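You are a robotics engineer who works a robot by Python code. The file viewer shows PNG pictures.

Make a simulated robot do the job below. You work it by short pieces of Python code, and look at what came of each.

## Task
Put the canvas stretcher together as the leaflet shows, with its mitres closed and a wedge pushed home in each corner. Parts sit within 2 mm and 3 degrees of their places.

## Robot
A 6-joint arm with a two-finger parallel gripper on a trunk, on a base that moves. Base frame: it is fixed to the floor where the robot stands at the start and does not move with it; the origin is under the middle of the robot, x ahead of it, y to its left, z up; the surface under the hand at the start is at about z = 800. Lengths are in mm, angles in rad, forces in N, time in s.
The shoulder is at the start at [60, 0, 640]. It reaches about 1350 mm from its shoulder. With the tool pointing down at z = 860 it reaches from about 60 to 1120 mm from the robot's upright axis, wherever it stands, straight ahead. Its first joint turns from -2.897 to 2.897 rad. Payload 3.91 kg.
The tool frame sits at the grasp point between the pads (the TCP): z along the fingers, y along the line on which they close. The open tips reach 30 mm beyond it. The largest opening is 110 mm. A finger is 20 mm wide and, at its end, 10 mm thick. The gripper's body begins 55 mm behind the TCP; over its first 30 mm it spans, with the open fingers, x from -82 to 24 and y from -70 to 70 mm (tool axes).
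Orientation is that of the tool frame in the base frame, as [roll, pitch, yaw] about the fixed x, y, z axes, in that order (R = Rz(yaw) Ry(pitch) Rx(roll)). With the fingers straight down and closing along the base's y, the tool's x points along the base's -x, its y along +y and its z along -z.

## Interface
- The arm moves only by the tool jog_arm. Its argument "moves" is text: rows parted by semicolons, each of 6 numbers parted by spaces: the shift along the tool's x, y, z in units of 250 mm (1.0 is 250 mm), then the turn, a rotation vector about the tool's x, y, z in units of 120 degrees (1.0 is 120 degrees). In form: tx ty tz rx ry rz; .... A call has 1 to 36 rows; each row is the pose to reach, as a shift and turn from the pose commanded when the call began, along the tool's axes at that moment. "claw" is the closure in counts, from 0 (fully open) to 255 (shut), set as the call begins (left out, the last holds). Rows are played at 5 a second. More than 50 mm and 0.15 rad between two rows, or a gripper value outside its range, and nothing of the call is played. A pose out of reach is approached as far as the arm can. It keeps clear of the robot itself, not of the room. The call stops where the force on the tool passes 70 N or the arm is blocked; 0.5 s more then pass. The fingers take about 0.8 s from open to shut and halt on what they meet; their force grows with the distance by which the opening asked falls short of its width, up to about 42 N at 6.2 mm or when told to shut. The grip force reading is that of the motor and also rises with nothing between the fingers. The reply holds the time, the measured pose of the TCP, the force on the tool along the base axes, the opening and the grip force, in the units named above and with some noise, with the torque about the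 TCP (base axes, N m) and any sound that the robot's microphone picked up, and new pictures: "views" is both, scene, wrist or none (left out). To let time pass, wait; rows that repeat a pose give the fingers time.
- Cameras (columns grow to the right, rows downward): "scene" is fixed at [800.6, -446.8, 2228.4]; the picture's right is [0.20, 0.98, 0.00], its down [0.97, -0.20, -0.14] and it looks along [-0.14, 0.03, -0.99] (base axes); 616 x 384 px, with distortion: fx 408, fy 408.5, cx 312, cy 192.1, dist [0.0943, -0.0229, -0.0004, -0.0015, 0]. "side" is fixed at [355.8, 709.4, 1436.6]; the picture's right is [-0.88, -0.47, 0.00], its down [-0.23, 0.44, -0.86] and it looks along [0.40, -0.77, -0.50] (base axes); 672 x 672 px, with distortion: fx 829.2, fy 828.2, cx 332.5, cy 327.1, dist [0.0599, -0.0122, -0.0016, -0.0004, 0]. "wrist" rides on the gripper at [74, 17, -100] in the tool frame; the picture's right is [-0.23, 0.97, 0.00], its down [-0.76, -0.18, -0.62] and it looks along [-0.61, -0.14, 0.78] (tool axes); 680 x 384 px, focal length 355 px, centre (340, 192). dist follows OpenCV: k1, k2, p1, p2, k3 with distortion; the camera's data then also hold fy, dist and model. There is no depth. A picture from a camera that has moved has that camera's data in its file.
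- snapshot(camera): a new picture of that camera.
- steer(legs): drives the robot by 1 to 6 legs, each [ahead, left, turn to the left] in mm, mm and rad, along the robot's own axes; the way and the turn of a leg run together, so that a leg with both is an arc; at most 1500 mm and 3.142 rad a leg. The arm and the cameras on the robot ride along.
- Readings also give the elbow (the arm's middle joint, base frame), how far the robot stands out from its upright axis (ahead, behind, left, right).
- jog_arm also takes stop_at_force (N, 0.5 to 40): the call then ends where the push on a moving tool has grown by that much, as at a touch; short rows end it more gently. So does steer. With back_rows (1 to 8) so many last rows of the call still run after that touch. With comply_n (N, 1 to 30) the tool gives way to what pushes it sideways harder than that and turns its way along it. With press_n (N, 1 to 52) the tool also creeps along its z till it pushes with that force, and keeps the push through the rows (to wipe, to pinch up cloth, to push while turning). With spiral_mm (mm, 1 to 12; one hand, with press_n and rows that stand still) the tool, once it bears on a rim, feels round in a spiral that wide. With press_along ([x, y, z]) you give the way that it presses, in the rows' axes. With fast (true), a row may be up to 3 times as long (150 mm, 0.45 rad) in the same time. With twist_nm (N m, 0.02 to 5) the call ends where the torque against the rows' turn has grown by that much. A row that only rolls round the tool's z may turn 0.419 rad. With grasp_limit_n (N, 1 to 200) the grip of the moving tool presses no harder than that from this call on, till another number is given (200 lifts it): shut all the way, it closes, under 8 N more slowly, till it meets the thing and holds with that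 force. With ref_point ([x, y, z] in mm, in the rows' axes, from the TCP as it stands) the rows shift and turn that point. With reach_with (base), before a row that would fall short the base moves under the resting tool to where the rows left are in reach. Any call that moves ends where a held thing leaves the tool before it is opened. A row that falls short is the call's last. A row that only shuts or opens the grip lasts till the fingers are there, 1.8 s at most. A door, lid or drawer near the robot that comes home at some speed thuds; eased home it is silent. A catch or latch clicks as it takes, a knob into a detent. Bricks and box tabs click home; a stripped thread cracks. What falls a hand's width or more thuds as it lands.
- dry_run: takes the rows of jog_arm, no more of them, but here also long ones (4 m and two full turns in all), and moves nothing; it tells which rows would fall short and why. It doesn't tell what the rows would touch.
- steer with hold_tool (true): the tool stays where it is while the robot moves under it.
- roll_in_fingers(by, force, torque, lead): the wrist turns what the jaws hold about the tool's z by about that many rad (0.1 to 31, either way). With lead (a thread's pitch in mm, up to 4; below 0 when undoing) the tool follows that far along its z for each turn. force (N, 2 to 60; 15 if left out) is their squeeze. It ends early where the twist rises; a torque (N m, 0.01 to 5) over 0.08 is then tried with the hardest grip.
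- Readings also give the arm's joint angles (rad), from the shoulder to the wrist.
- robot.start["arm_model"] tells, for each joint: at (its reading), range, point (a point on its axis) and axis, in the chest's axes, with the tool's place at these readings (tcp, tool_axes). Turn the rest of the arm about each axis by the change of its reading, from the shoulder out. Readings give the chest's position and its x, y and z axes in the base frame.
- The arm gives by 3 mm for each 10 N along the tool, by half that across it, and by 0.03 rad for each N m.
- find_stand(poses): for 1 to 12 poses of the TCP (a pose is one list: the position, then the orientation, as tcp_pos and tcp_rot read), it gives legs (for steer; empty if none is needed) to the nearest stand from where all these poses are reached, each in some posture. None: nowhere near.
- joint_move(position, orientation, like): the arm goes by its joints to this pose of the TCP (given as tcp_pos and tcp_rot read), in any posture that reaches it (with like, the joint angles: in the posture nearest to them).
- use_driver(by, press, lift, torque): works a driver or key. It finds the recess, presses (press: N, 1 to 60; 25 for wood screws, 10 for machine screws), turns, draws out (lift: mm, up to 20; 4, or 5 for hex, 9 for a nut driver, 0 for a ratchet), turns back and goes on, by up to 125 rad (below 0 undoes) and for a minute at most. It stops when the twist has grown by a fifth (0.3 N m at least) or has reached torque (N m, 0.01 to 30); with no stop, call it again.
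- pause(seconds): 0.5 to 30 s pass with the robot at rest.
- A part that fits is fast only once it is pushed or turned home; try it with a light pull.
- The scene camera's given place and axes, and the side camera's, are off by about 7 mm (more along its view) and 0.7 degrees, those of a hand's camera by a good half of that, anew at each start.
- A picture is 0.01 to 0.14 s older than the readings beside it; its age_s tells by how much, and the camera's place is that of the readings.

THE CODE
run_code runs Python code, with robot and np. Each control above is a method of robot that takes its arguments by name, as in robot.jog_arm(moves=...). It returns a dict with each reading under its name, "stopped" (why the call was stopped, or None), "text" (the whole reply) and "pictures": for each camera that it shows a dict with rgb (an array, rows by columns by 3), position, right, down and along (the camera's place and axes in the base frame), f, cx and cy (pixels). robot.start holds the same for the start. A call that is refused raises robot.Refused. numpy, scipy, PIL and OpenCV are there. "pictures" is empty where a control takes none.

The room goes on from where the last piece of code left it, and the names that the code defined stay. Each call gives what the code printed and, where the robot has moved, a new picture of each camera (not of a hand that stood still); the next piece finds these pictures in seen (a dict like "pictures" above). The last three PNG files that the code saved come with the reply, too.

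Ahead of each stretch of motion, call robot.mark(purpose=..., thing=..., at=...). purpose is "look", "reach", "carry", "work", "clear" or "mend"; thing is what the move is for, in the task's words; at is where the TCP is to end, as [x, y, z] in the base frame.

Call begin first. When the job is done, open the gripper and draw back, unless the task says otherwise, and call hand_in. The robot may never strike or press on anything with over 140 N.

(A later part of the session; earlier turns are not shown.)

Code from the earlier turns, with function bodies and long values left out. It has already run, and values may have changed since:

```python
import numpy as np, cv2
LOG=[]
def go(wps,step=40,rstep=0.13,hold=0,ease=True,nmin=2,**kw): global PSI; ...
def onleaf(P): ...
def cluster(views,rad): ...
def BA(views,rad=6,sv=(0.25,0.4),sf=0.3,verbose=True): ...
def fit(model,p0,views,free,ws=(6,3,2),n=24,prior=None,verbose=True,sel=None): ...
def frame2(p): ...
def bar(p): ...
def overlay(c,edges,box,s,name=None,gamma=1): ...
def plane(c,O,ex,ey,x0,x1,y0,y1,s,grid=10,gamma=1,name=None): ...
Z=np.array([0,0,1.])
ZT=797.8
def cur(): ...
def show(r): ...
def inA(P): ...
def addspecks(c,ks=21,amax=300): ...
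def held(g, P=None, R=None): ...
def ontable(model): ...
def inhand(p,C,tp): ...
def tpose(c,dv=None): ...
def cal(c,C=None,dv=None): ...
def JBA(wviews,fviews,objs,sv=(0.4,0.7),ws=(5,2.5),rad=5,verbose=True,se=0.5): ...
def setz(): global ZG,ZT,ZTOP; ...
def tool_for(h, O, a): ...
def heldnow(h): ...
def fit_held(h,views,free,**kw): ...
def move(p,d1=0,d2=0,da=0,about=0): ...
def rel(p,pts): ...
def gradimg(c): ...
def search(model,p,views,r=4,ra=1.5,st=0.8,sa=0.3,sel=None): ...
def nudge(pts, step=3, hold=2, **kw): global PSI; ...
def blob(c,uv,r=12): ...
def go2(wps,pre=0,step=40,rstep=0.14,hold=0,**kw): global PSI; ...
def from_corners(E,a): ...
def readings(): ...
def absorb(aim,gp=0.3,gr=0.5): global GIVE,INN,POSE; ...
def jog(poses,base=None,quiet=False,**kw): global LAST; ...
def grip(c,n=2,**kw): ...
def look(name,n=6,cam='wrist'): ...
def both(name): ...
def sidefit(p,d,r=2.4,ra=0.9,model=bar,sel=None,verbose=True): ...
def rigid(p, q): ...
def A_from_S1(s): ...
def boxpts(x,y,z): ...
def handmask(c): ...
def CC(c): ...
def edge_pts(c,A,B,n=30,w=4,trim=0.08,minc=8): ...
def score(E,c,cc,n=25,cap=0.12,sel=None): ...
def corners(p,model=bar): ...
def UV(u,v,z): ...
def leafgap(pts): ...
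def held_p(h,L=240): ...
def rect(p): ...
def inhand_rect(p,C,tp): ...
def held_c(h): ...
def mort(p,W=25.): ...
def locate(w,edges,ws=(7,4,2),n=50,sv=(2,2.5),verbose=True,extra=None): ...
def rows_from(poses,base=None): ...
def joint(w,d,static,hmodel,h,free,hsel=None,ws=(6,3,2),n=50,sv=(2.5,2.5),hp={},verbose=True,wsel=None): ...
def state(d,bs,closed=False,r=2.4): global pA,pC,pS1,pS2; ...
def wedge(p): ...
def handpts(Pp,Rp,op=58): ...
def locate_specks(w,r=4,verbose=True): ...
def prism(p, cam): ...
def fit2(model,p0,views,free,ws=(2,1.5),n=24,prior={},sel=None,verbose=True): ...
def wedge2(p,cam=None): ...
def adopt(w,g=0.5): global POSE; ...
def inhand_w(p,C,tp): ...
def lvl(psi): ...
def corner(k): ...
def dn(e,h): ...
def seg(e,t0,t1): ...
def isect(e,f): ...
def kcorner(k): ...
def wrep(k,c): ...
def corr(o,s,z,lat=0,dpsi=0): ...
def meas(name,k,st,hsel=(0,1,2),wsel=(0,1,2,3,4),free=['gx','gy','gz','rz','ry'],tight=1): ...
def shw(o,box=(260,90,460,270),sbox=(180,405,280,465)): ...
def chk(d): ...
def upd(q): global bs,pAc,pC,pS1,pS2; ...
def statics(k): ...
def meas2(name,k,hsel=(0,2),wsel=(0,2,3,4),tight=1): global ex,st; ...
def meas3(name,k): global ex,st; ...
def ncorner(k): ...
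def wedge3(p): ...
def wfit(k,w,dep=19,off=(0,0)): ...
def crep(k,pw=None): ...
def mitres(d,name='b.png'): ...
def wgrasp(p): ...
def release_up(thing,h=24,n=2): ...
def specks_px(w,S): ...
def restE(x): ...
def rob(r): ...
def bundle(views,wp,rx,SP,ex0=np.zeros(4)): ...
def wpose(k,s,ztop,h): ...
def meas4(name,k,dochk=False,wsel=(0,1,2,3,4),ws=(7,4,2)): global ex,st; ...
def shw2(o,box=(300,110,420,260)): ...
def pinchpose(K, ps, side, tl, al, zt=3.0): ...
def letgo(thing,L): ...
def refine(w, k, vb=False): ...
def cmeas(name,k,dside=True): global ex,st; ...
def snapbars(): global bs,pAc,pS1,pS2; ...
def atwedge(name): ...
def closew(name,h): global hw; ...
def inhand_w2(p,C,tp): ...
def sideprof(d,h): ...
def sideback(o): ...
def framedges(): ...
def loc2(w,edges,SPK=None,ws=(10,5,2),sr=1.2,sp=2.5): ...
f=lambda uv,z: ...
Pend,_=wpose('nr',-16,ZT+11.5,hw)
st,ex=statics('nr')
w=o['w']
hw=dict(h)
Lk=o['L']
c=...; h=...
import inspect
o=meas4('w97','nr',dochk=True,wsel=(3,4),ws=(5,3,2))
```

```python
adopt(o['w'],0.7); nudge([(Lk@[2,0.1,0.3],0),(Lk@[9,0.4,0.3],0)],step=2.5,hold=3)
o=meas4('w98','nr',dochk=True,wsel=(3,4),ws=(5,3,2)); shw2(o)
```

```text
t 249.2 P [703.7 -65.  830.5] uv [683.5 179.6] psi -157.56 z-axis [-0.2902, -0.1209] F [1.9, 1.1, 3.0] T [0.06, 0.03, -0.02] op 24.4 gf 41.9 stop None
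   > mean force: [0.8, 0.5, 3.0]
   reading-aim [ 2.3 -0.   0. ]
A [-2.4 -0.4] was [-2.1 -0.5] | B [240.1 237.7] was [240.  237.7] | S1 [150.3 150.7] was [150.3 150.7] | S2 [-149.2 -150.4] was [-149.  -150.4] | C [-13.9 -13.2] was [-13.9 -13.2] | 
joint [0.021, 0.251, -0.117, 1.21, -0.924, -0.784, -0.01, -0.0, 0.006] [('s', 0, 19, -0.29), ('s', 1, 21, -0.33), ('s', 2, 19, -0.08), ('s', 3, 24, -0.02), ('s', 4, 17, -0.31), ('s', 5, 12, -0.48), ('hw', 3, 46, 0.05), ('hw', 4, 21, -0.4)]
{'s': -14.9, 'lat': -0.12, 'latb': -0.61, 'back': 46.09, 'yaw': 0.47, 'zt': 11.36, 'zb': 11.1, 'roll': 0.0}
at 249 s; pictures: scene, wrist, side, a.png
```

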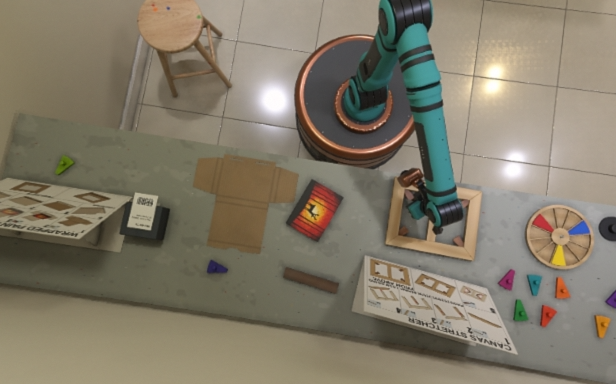

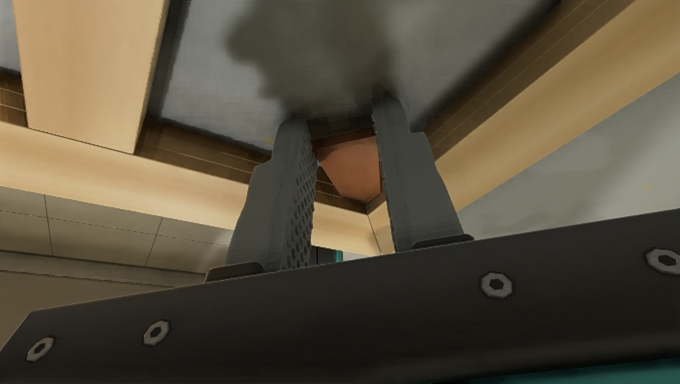

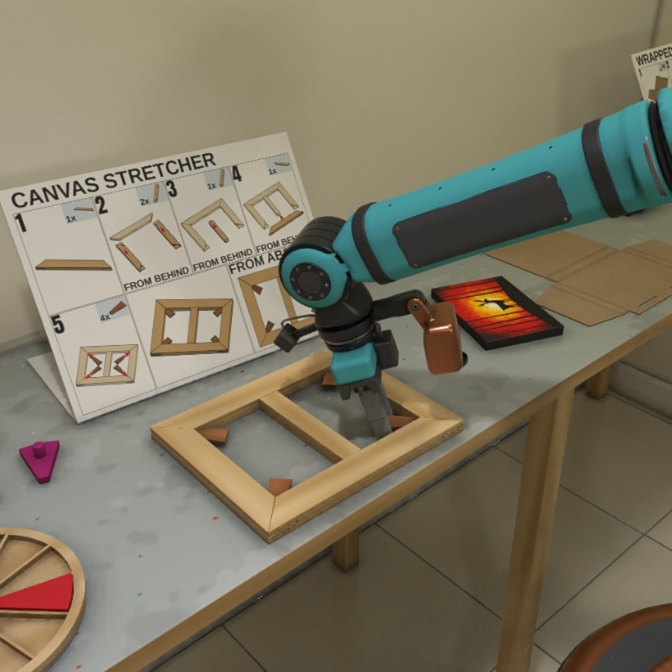

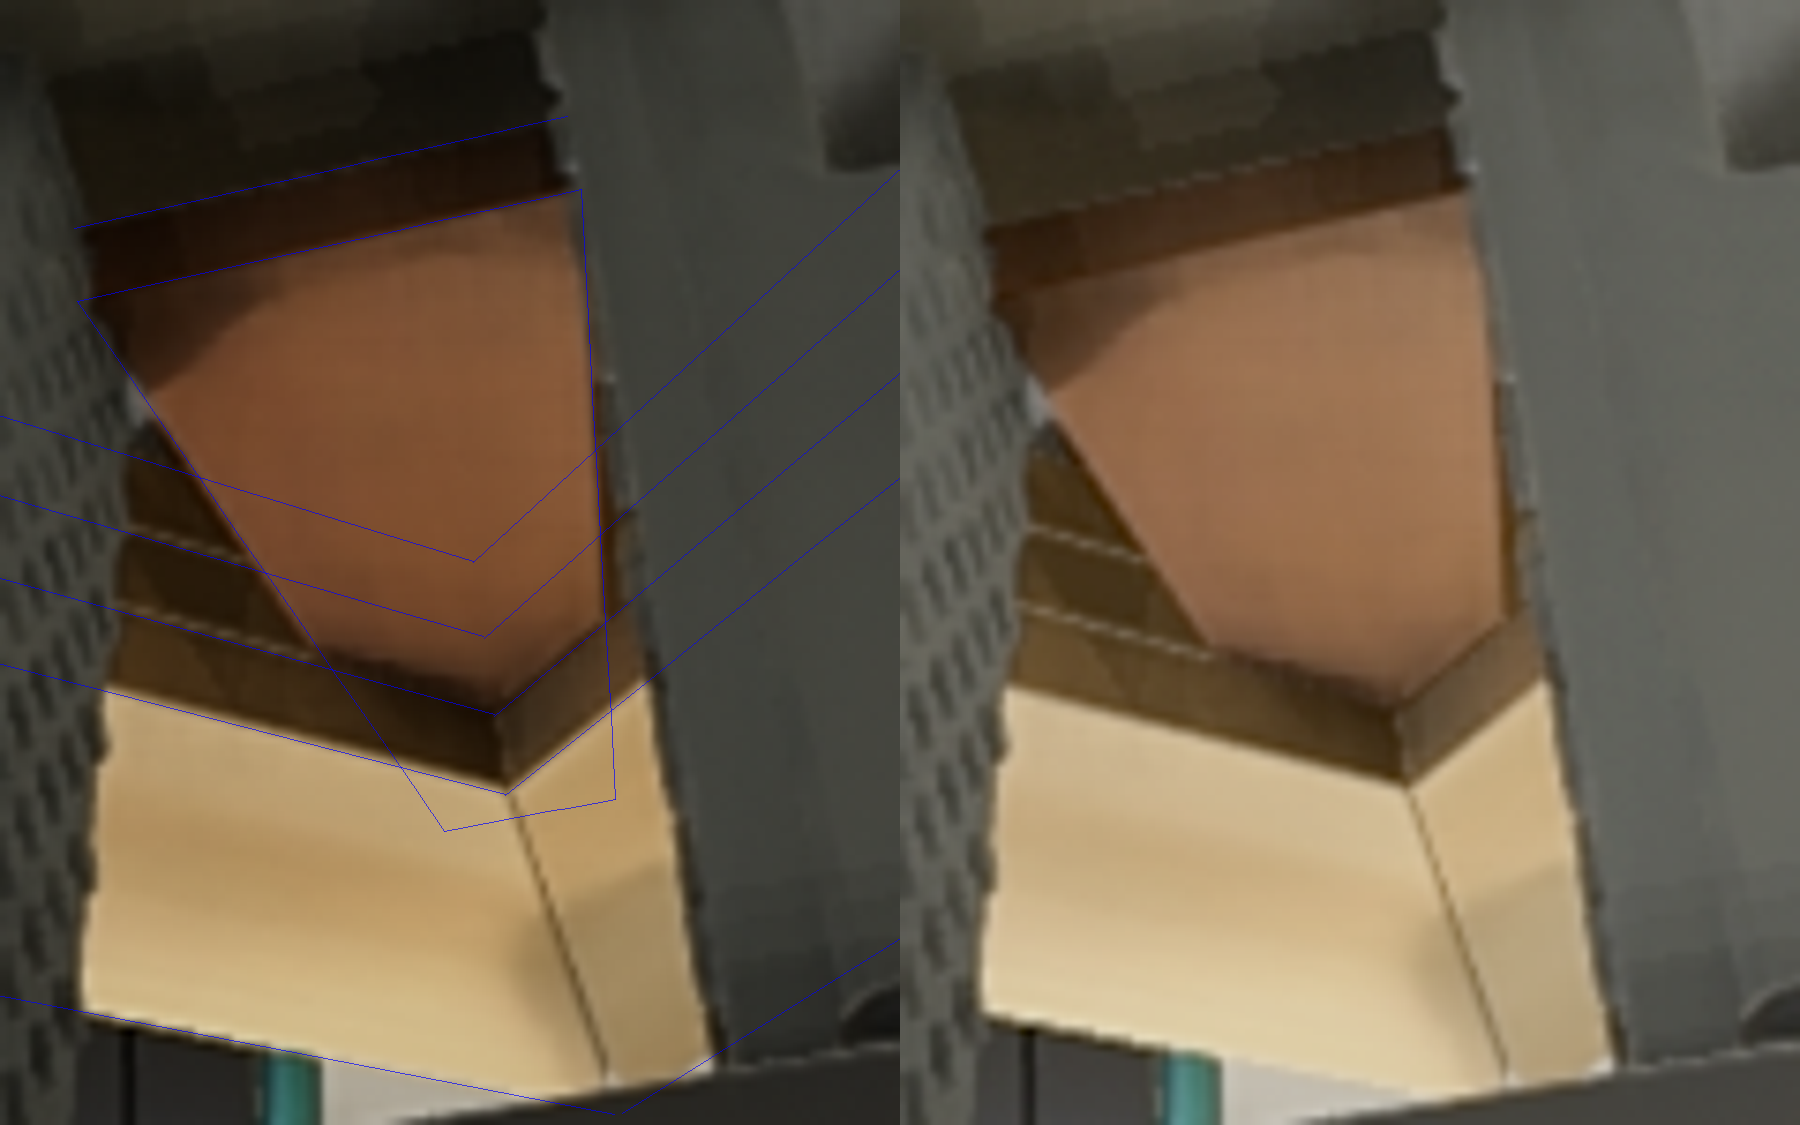

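```python
K,ps=kcorner('nr'); Kn,psn=ncorner('nr'); Lk=lvl(psn); P0,R0=cur()
print(K,ps,Kn,psn,P0)
Pp=pinchpose(K,ps,90,0,4.5); Hc=Pp+Z*23
print('pinch',Pp,Hc)
letgo('fourth wedge',Lk)
robot.mark(purpose='reach',thing='fourth wedge and the outer tip of the near-right corner, to pinch the wedge home',at=[float(x) for x in Pp])
go([((P0+Hc)/2*[1,1,0]+Z*864,ps+45,-10),(Hc,ps+90,0)],claw=0,hold=1)
w,d=cmeas('w99','nr'); pw=wfit('nr',w,15); crep('nr',pw)
```

```text
[654.8 -86.4 817.1] -156.51449628525276 [656.3 -86.8 817.1] -156.46715993949613 [703.7 -65.  830.5]
pinch [650.7 -88.2 832.2] [650.7 -88.2 855.2]
t 251.2 P [707.5 -63.4 852.5] uv [686.6 182.4] psi -157.59 z-axis [-0.2913, -0.1212] F [-0.3, 0.8, 0.0] T [0.02, 0.03, 0.0] op 31.9 gf 0.2 stop None
   reading-aim [ 0.7  0.1 -0. ]
t 254.6 P [650.8 -88.1 855.2] uv [641.6 139.8] psi -66.64 z-axis [0.002, -0.0005] F [0.4, 0.5, -0.4] T [0.0, 0.01, 0.02] op 109.9 gf 0.0 stop None
   reading-aim [0.4 0.5 0. ]
A [-2.4 -0.4] was [-2.4 -0.4] | B [240.  237.8] was [240.1 237.7] | S1 [150.3 150.7] was [150.3 150.7] | S2 [-149.  -150.4] was [-149.2 -150.4] | C [-13.9 -13.2] was [-13.9 -13.2] | 
locate [-1.2 -0.1 -0.3 -0.6  0.2 -0.9] [(0, 10, 0.01), (1, 11, -0.11), (2, 23, 0.08), (3, 35, 0.03)]
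mitre gap 0.52 (dark area 0.31) at lat 0.15
long inner,tip (along,lat): [[1.2, -0.9], [55.0, -1.3]]
short inner,tip (along,lat): [[0.9, -0.7], [54.7, -0.4]]
tcp [ 6.7 -1.4 37.8] 55.7 -66.69
A [[-2.4, -150.0], [-0.4, 150.0], [37.4, 111.8], [35.9, -112.2]]
B [[240.0, 150.8], [237.8, -149.2], [200.1, -110.9], [201.7, 113.1]]
S1 [[-0.2, 150.3], [239.8, 150.7], [201.8, 112.6], [37.8, 112.4]]
S2 [[238.4, -149.0], [-1.6, -150.4], [36.2, -112.1], [200.2, -111.2]]
{'x': 695.64, 'y': -67.88, 'z': 809.83, 'a': -156.02, 'L': 61.0, 'W': 26.0, 'T': 12.0}
   [(0, 0, 30, -0.05), (0, 1, 30, -0.07), (0, 2, 30, -0.06)]
long inner,tip (along,lat): [[1.2, -0.9], [55.0, -1.3]]
short inner,tip (along,lat): [[0.9, -0.7], [54.7, -0.4]]
wedge back,tip [[-43.6, -1.6], [17.4, -1.2]]
at 255 s; pictures: scene, wrist, side, a.png, b.png
```

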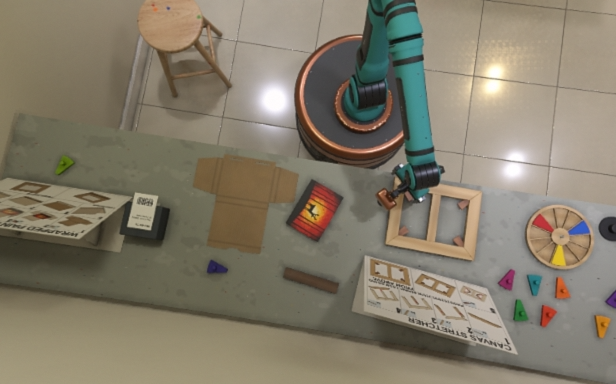

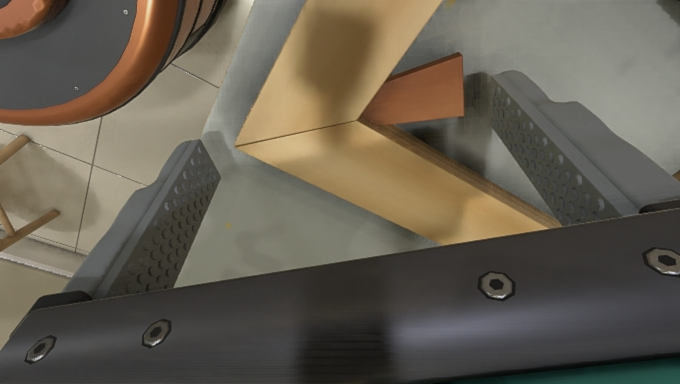

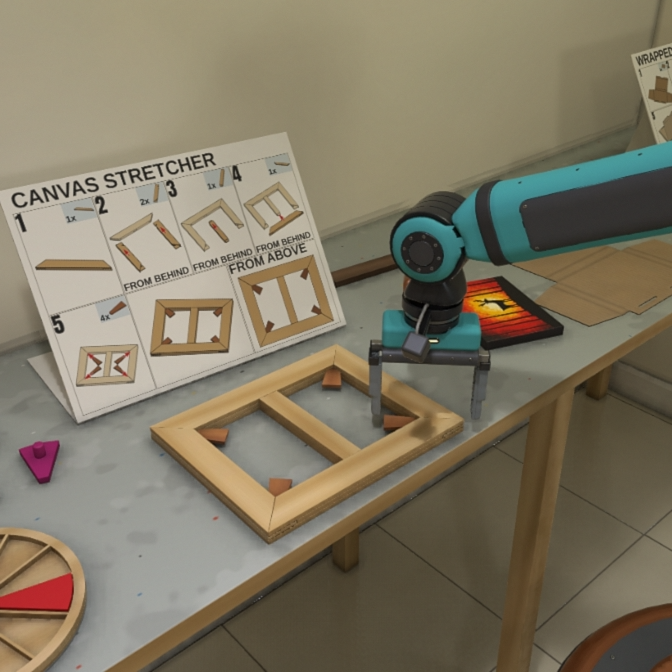

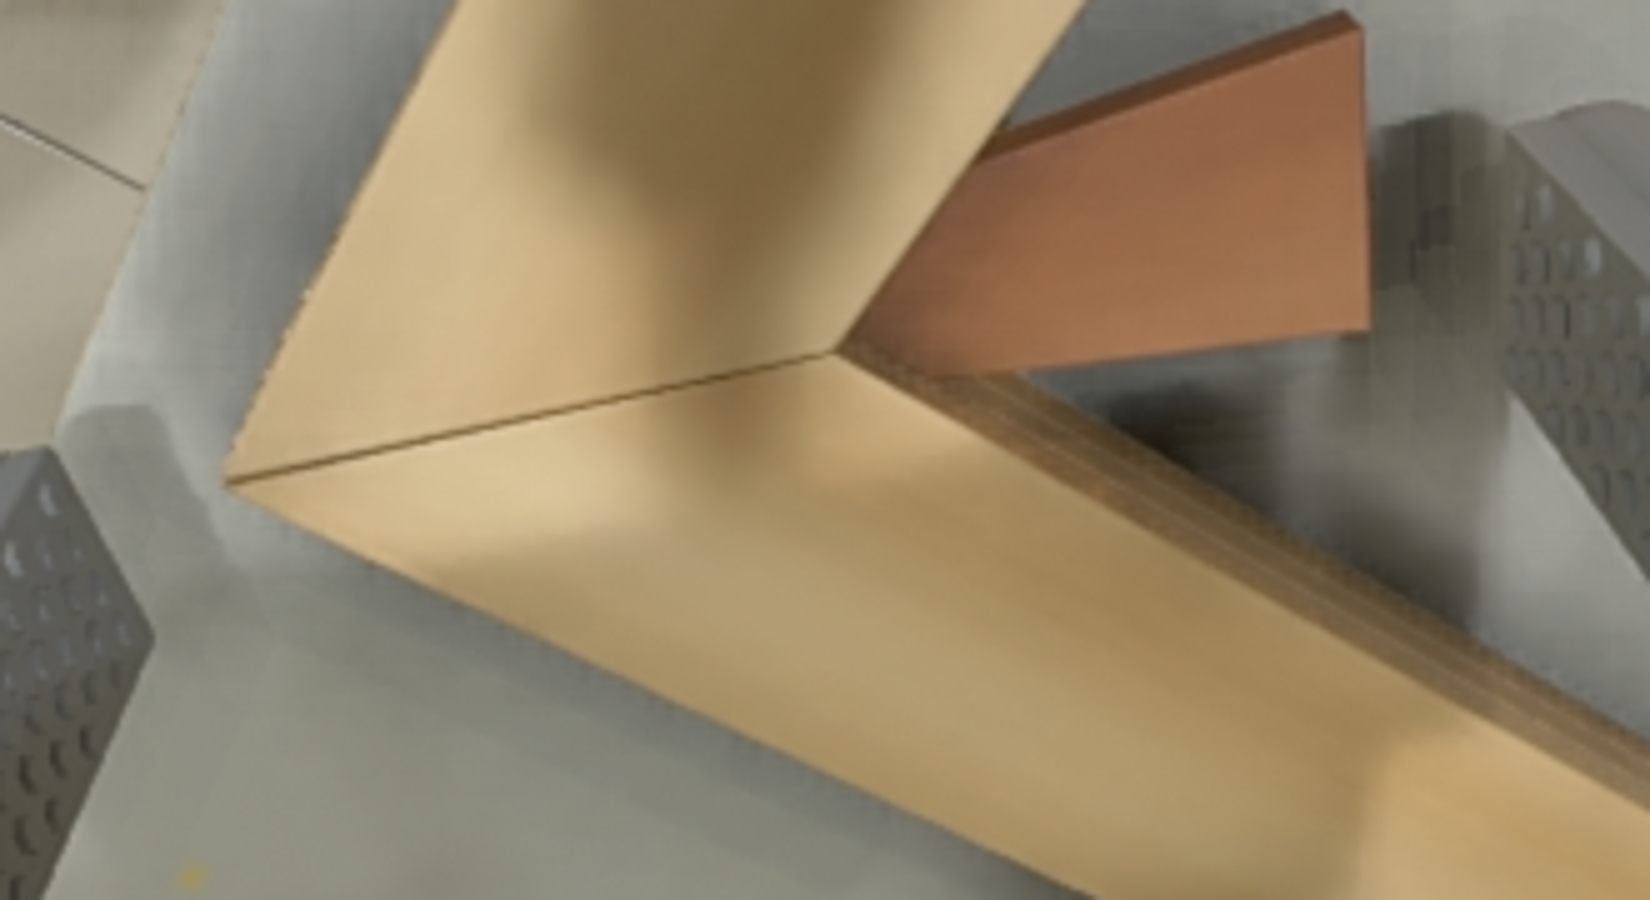

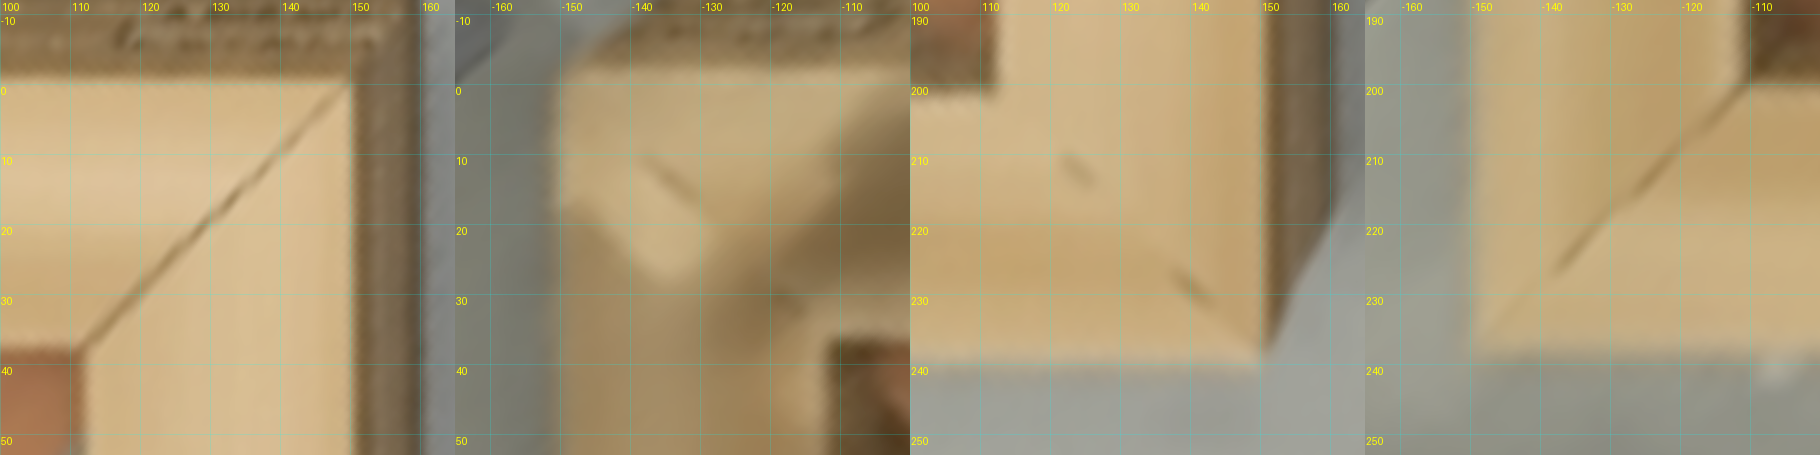

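```python
adopt(w,0.7)
nudge([(Lk@[2.6,0.3,-23.2],0)],step=8,hold=2)
w=look('w100')
x=locate(w,st)
print(x)
```

```text
t 255.6 P [648.2 -89.6 831.8] uv [639.8 137.5] psi -66.75 z-axis [0.0032, -0.0017] F [-0.5, 0.2, 0.6] T [0.01, 0.01, 0.03] op 109.9 gf 0.0 stop None
   > mean force: [0.14, -0.24, -0.06]
   reading-aim [ 1.8 -0.7 -0. ]
locate [-0.2 -0.5 -0.1  0.   0.6 -0.8] [(0, 11, -0.12), (1, 11, -0.13), (2, 16, 0.04), (3, 23, 0.03)]
(array([648. , -90.1, 831.7]), array([[-0.4,  0.9,  0. ],
       [ 0.9,  0.4, -0. ],
       [-0. ,  0. , -1. ]]))
at 256 s; pictures: scene, wrist, side
```

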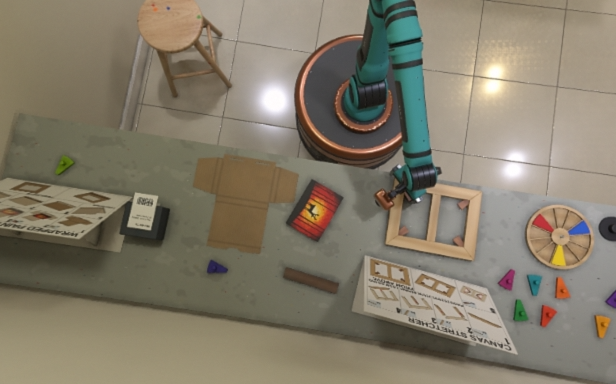

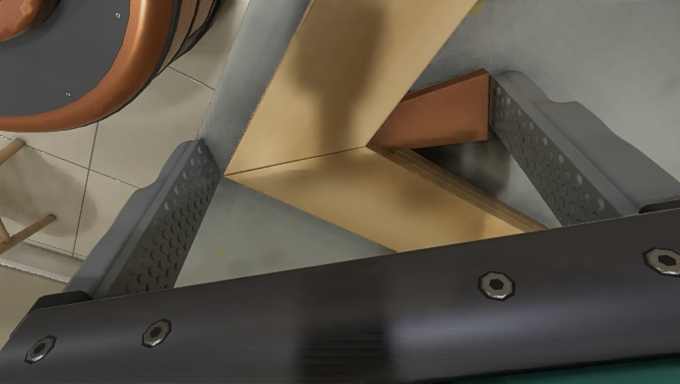

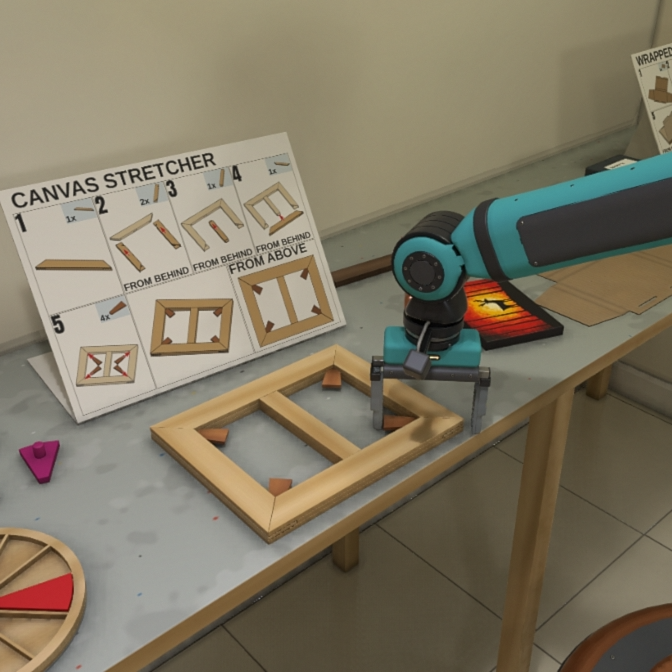

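```python
print((x[0]-Kn)@Lk, x[0][2]-ZT)
w,d=cmeas('w101','nr'); pw=wfit('nr',w,16); crep('nr',pw)
```

```text
[ 8.9 -0.3 14.6] 32.451989614487616
A [-2.1 -0.5] was [-2.4 -0.4] | B [240.  237.8] was [240.  237.8] | S1 [150.4 150.7] was [150.3 150.7] | S2 [-149.  -150.2] was [-149.  -150.4] | C [-13.9 -13.2] was [-13.9 -13.2] | 
locate [-0.  -0.5 -0.2 -0.2  0.4 -0.7] [(0, 11, 0.02), (1, 11, -0.11), (2, 16, 0.01), (3, 24, 0.06)]
mitre gap 0.24 (dark area 0.14) at lat -0.05
long inner,tip (along,lat): [[0.9, -0.9], [54.7, -1.2]]
short inner,tip (along,lat): [[1.1, -1.0], [54.8, -0.7]]
tcp [ 8.8 -0.2 14.5] 32.4 -66.79
A [[-2.1, -149.8], [-0.5, 150.2], [37.3, 112.0], [36.1, -112.0]]
B [[240.0, 150.8], [237.8, -149.2], [200.1, -110.9], [201.7, 113.1]]
S1 [[-0.2, 150.4], [239.8, 150.7], [201.8, 112.6], [37.8, 112.4]]
S2 [[238.2, -149.0], [-1.8, -150.2], [36.0, -112.0], [200.0, -111.2]]
{'x': 695.57, 'y': -67.95, 'z': 809.83, 'a': -155.64, 'L': 61.0, 'W': 26.0, 'T': 12.0}
   [(0, 0, 30, 0.07), (0, 1, 30, 0.11), (0, 2, 3, 0.24)]
long inner,tip (along,lat): [[0.9, -0.9], [54.7, -1.2]]
short inner,tip (along,lat): [[1.1, -1.0], [54.8, -0.7]]
wedge back,tip [[-43.6, -1.6], [17.4, -0.7]]
at 256 s; pictures: a.png, b.png
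```

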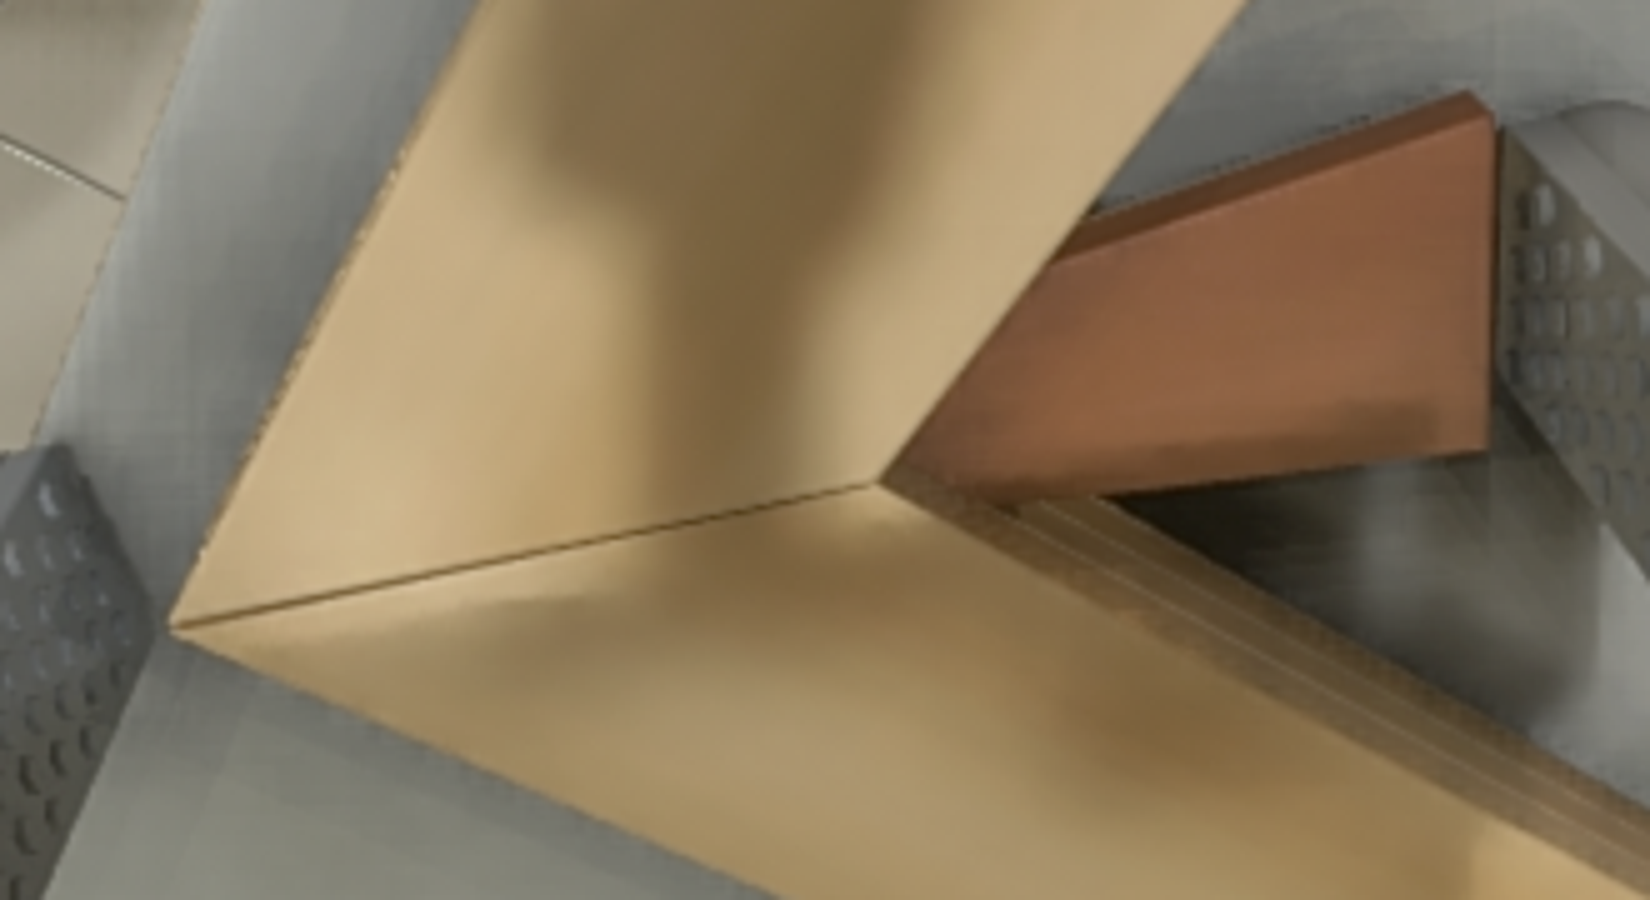

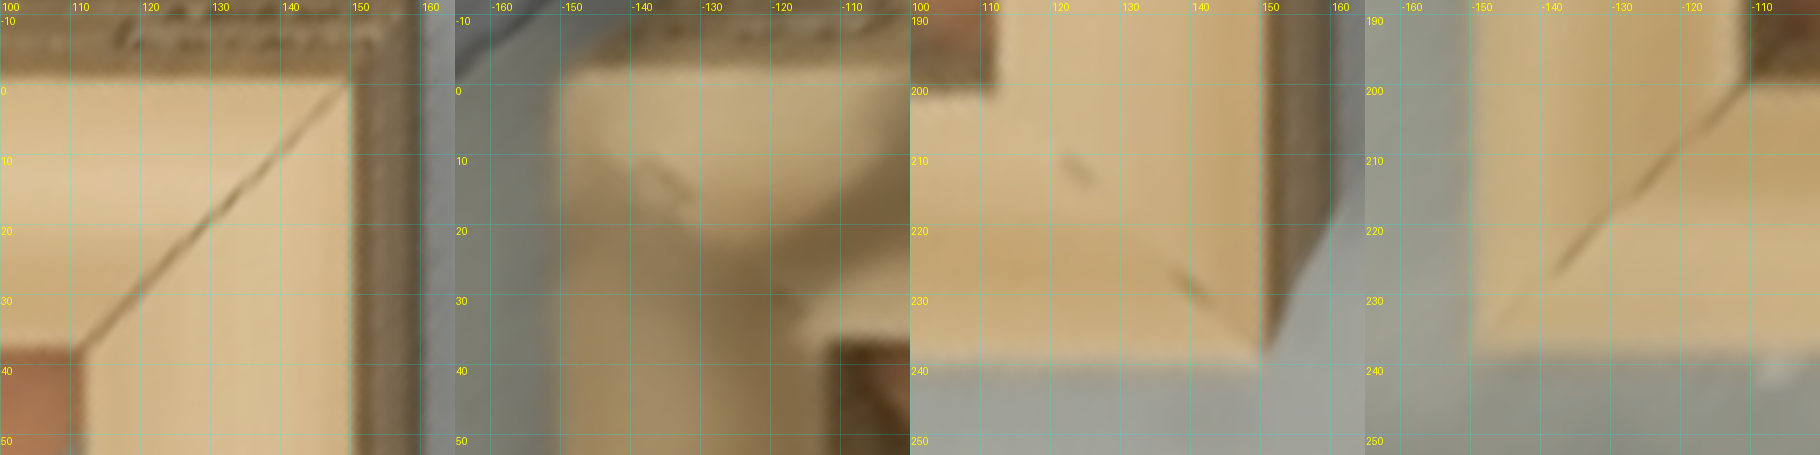

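```python
P0,R0=cur()
robot.mark(purpose='work',thing='press the fourth wedge home in the near-right corner',at=[float(v) for v in P0+Lk@[-0.8,0,0]])
nudge([(Lk@[-0.8,0,0],0)],step=3,hold=4,claw=255,grasp_limit_n=15)
w,d=cmeas('w102','nr'); pw=wfit('nr',w,21); crep('nr',pw)
```

```text
t 261.6 P [649.  -89.7 831.8] uv [640.5 137.7] psi -66.80 z-axis [0.0021, -0.0019] F [0.0, 0.0, 0.3] T [0.01, -0.04, -0.03] op 92.4 gf 12.2 stop None
   > mean force: [-0.09, -0.15, 0.18]
   reading-aim [ 0.1 -1.2 -0. ]
A [-2.1 -0.5] was [-2.1 -0.5] | B [240.  238.1] was [240.  237.8] | S1 [150.3 150.7] was [150.4 150.7] | S2 [-148.8 -150.7] was [-149.  -150.2] | C [-13.9 -13.2] was [-13.9 -13.2] | 
locate [-0.3 -0.7 -0.2  0.6  0.3 -0.2] [(0, 10, 0.1), (1, 11, -0.04), (2, 15, 0.01), (3, 24, 0.01)]
mitre gap 0.34 (dark area 0.21) at lat -0.25
long inner,tip (along,lat): [[0.9, -0.9], [54.7, -1.1]]
short inner,tip (along,lat): [[1.4, -0.9], [55.2, -0.4]]
tcp [ 8.4  0.2 14.5] 32.3 -66.81
A [[-2.1, -149.9], [-0.5, 150.1], [37.3, 111.9], [36.1, -112.1]]
B [[240.0, 150.8], [238.1, -149.1], [200.4, -110.9], [201.7, 113.1]]
S1 [[-0.2, 150.3], [239.8, 150.7], [201.8, 112.6], [37.8, 112.4]]
S2 [[238.1, -148.8], [-1.9, -150.7], [35.8, -112.4], [199.8, -111.1]]
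{'x': 690.05, 'y': -71.11, 'z': 809.83, 'a': -155.68, 'L': 61.0, 'W': 26.0, 'T': 12.0}
   [(0, 0, 29, 0.0), (0, 1, 29, 0.01)]
long inner,tip (along,lat): [[0.9, -0.9], [54.7, -1.1]]
short inner,tip (along,lat): [[1.4, -0.9], [55.2, -0.4]]
wedge back,tip [[-37.2, -0.9], [23.8, -0.1]]
at 264 s; pictures: scene, wrist, side, a.png, b.png
```

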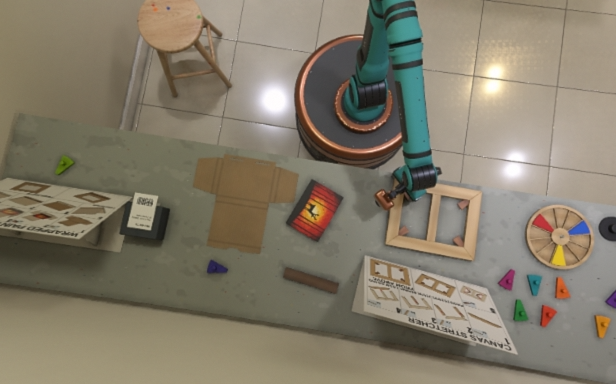

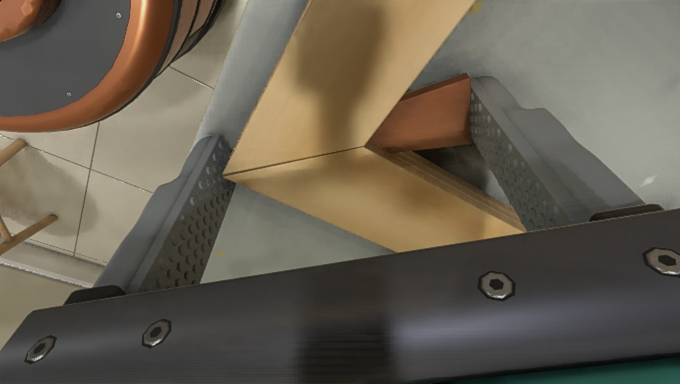

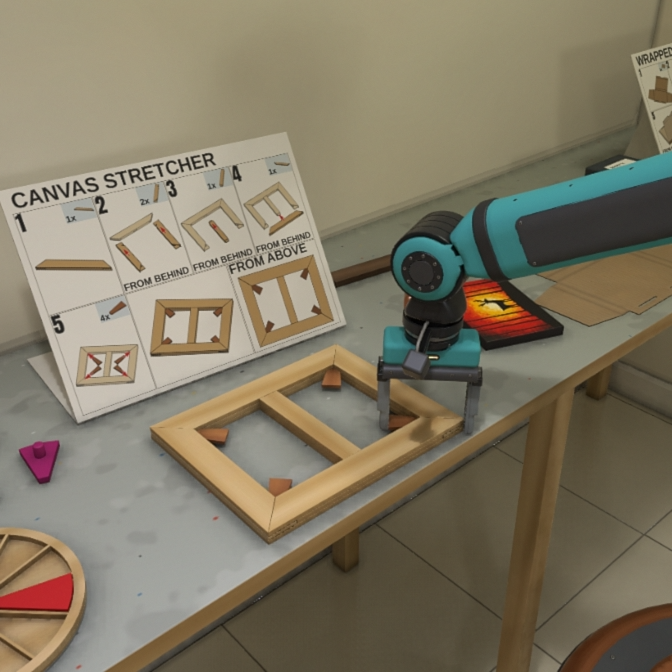

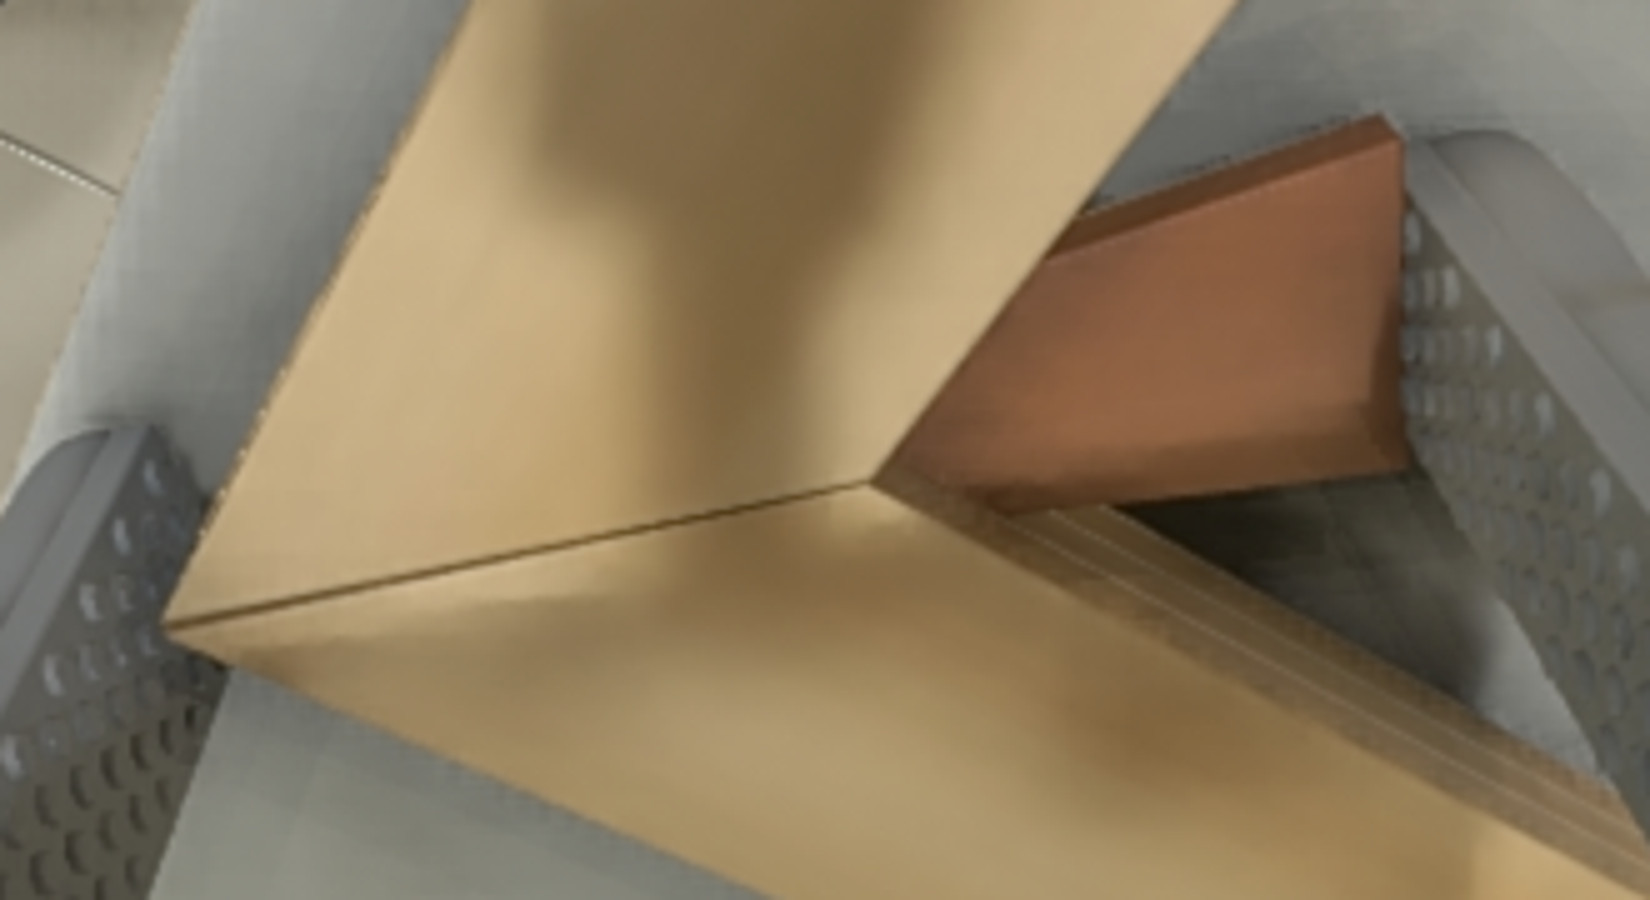

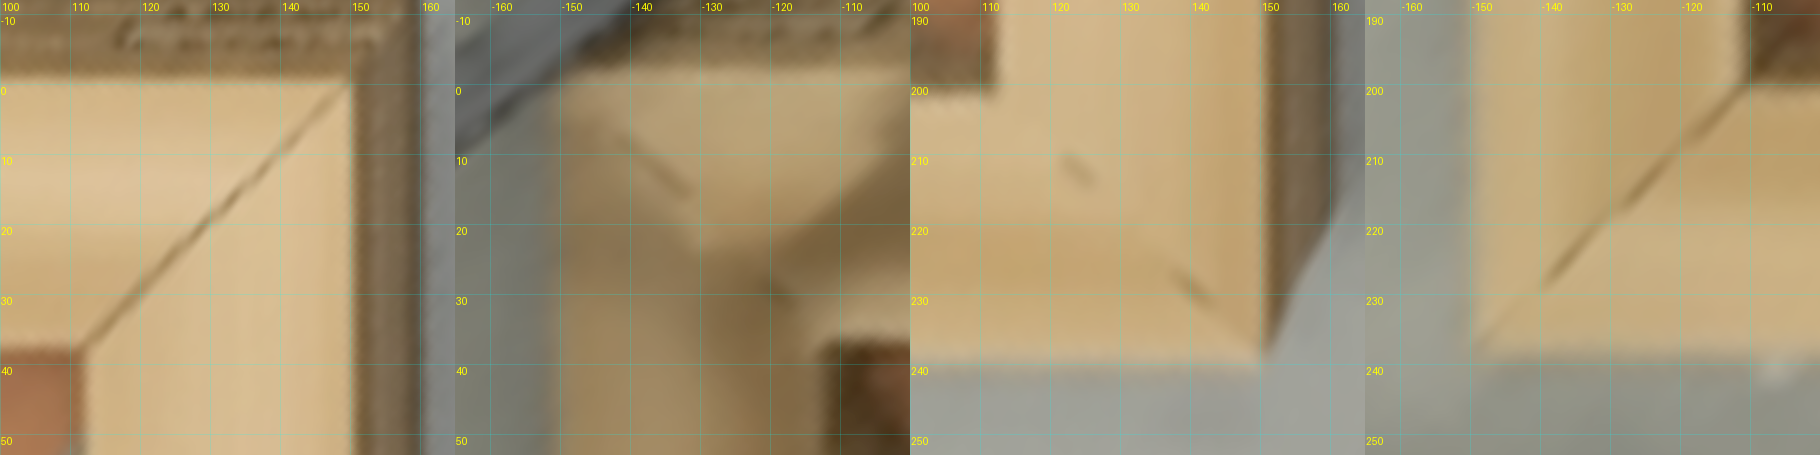

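```python
print(type(LOG),len(LOG),type(LOG[-1]))
e=LOG[-1]
if isinstance(e,dict): print([k for k in e.keys()])
else: print(e)
```

```text
<class 'list'> 112 <class 'dict'>
['stopped', 'text', 'time_s', 'tcp_pos', 'tcp_rot', 'wrist_force', 'mean force', 'wrist_torque', 'opening', 'grip_force', 'joint angles', 'elbow', "joints allow a turn about the tool's z of", 'robot x, y, heading', 'stands out', 'chest position', 'chest axes', 'pictures']
at 264 s; pictures: none, as the robot has not moved
```

```python
for e in LOG:
    if e['time_s']>120 and 80<e['opening']<105:
        print(round(e['time_s'],1), e['opening'], e['grip_force'], np.round(e['tcp_pos'],1), e['wrist_force'], [l for l in e['text'].split('\n') if 'sound' in l.lower() or 'heard' in l.lower()])
print(LOG[-1]['text'])
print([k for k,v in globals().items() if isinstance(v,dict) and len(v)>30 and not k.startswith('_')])
```

```text
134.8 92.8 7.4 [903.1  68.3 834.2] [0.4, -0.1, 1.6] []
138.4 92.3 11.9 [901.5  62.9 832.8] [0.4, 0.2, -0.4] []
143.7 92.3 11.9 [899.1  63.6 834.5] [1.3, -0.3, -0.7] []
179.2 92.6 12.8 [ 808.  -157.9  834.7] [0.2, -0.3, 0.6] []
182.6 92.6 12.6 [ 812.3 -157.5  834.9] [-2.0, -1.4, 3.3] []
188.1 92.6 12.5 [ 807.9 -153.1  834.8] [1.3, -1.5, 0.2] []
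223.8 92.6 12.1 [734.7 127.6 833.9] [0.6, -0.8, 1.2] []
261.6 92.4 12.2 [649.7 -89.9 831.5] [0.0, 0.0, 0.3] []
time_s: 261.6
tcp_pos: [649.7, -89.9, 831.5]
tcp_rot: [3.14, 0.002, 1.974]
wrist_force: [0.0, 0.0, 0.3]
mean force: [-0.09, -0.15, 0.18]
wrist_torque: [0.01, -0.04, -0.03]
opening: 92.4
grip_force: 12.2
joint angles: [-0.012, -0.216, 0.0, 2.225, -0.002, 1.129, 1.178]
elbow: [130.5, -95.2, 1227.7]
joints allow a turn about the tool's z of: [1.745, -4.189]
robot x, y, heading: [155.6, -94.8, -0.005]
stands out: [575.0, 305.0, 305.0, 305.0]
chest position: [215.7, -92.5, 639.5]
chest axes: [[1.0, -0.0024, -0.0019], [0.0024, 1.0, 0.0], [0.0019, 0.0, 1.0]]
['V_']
at 264 s; pictures: none, as the robot has not moved
```

```python
w_before=w
grip(255,3,grasp_limit_n=200)
print(LOG[-1]['text'].split('\n')[:12])
w,d=cmeas('w103','nr'); pw=wfit('nr',w,21); crep('nr',pw)
```

```text
t 266.6 P [649.  -90.1 831.6] uv [640.7 137.3] psi -66.92 z-axis [0.0022, -0.0025] F [0.6, -0.3, 0.2] T [0.02, -0.04, -0.08] op 92.0 gf 41.8 stop None
   > mean force: [0.04, -0.14, -0.25]
   reading-aim [ 0.2 -1.3 -0.8]
['time_s: 266.6', 'tcp_pos: [649.6, -89.9, 831.5]', 'tcp_rot: [3.14, 0.004, 1.972]', 'wrist_force: [0.6, -0.3, 0.2]', 'mean force: [0.04, -0.14, -0.25]', 'wrist_torque: [0.02, -0.04, -0.08]', 'opening: 92.0', 'grip_force: 41.8', 'joint angles: [-0.012, -0.216, 0.0, 2.225, -0.002, 1.129, 1.182]', 'elbow: [130.5, -95.2, 1227.7]', "joints allow a turn about the tool's z of: [1.745, -4.189]", 'robot x, y, heading: [155.6, -94.8, -0.005]']
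A [-1.8 -0.5] was [-2.1 -0.5] | B [240.  238.1] was [240.  238.1] | S1 [150.3 150.8] was [150.3 150.7] | S2 [-148.7 -150.5] was [-148.8 -150.7] | C [-13.9 -13.1] was [-13.9 -13.2] | 
locate [-0.5 -0.3 -0.2  0.5  0.6 -1.6] [(0, 10, 0.19), (1, 11, -0.06), (2, 15, 0.04), (3, 24, -0.02)]
mitre gap 0.18 (dark area 0.11) at lat -0.40
long inner,tip (along,lat): [[0.6, -0.9], [54.4, -1.2]]
short inner,tip (along,lat): [[1.4, -1.1], [55.2, -0.7]]
tcp [ 8.5  0.2 14.3] 32.2 -67.02
A [[-1.8, -149.6], [-0.5, 150.4], [37.3, 112.2], [36.3, -111.8]]
B [[240.0, 150.8], [238.1, -149.1], [200.3, -110.9], [201.7, 113.1]]
S1 [[-0.2, 150.3], [239.8, 150.8], [201.8, 112.7], [37.8, 112.4]]
S2 [[237.9, -148.7], [-2.1, -150.5], [35.6, -112.3], [199.6, -111.0]]
{'x': 689.93, 'y': -71.23, 'z': 809.83, 'a': -155.92, 'L': 61.0, 'W': 26.0, 'T': 12.0}
   [(0, 0, 28, -0.01), (0, 1, 30, -0.0)]
long inner,tip (along,lat): [[0.6, -0.9], [54.4, -1.2]]
short inner,tip (along,lat): [[1.4, -1.1], [55.2, -0.7]]
wedge back,tip [[-37.1, -0.9], [23.9, -0.3]]
at 269 s; pictures: scene, wrist, side, a.png, b.png
```

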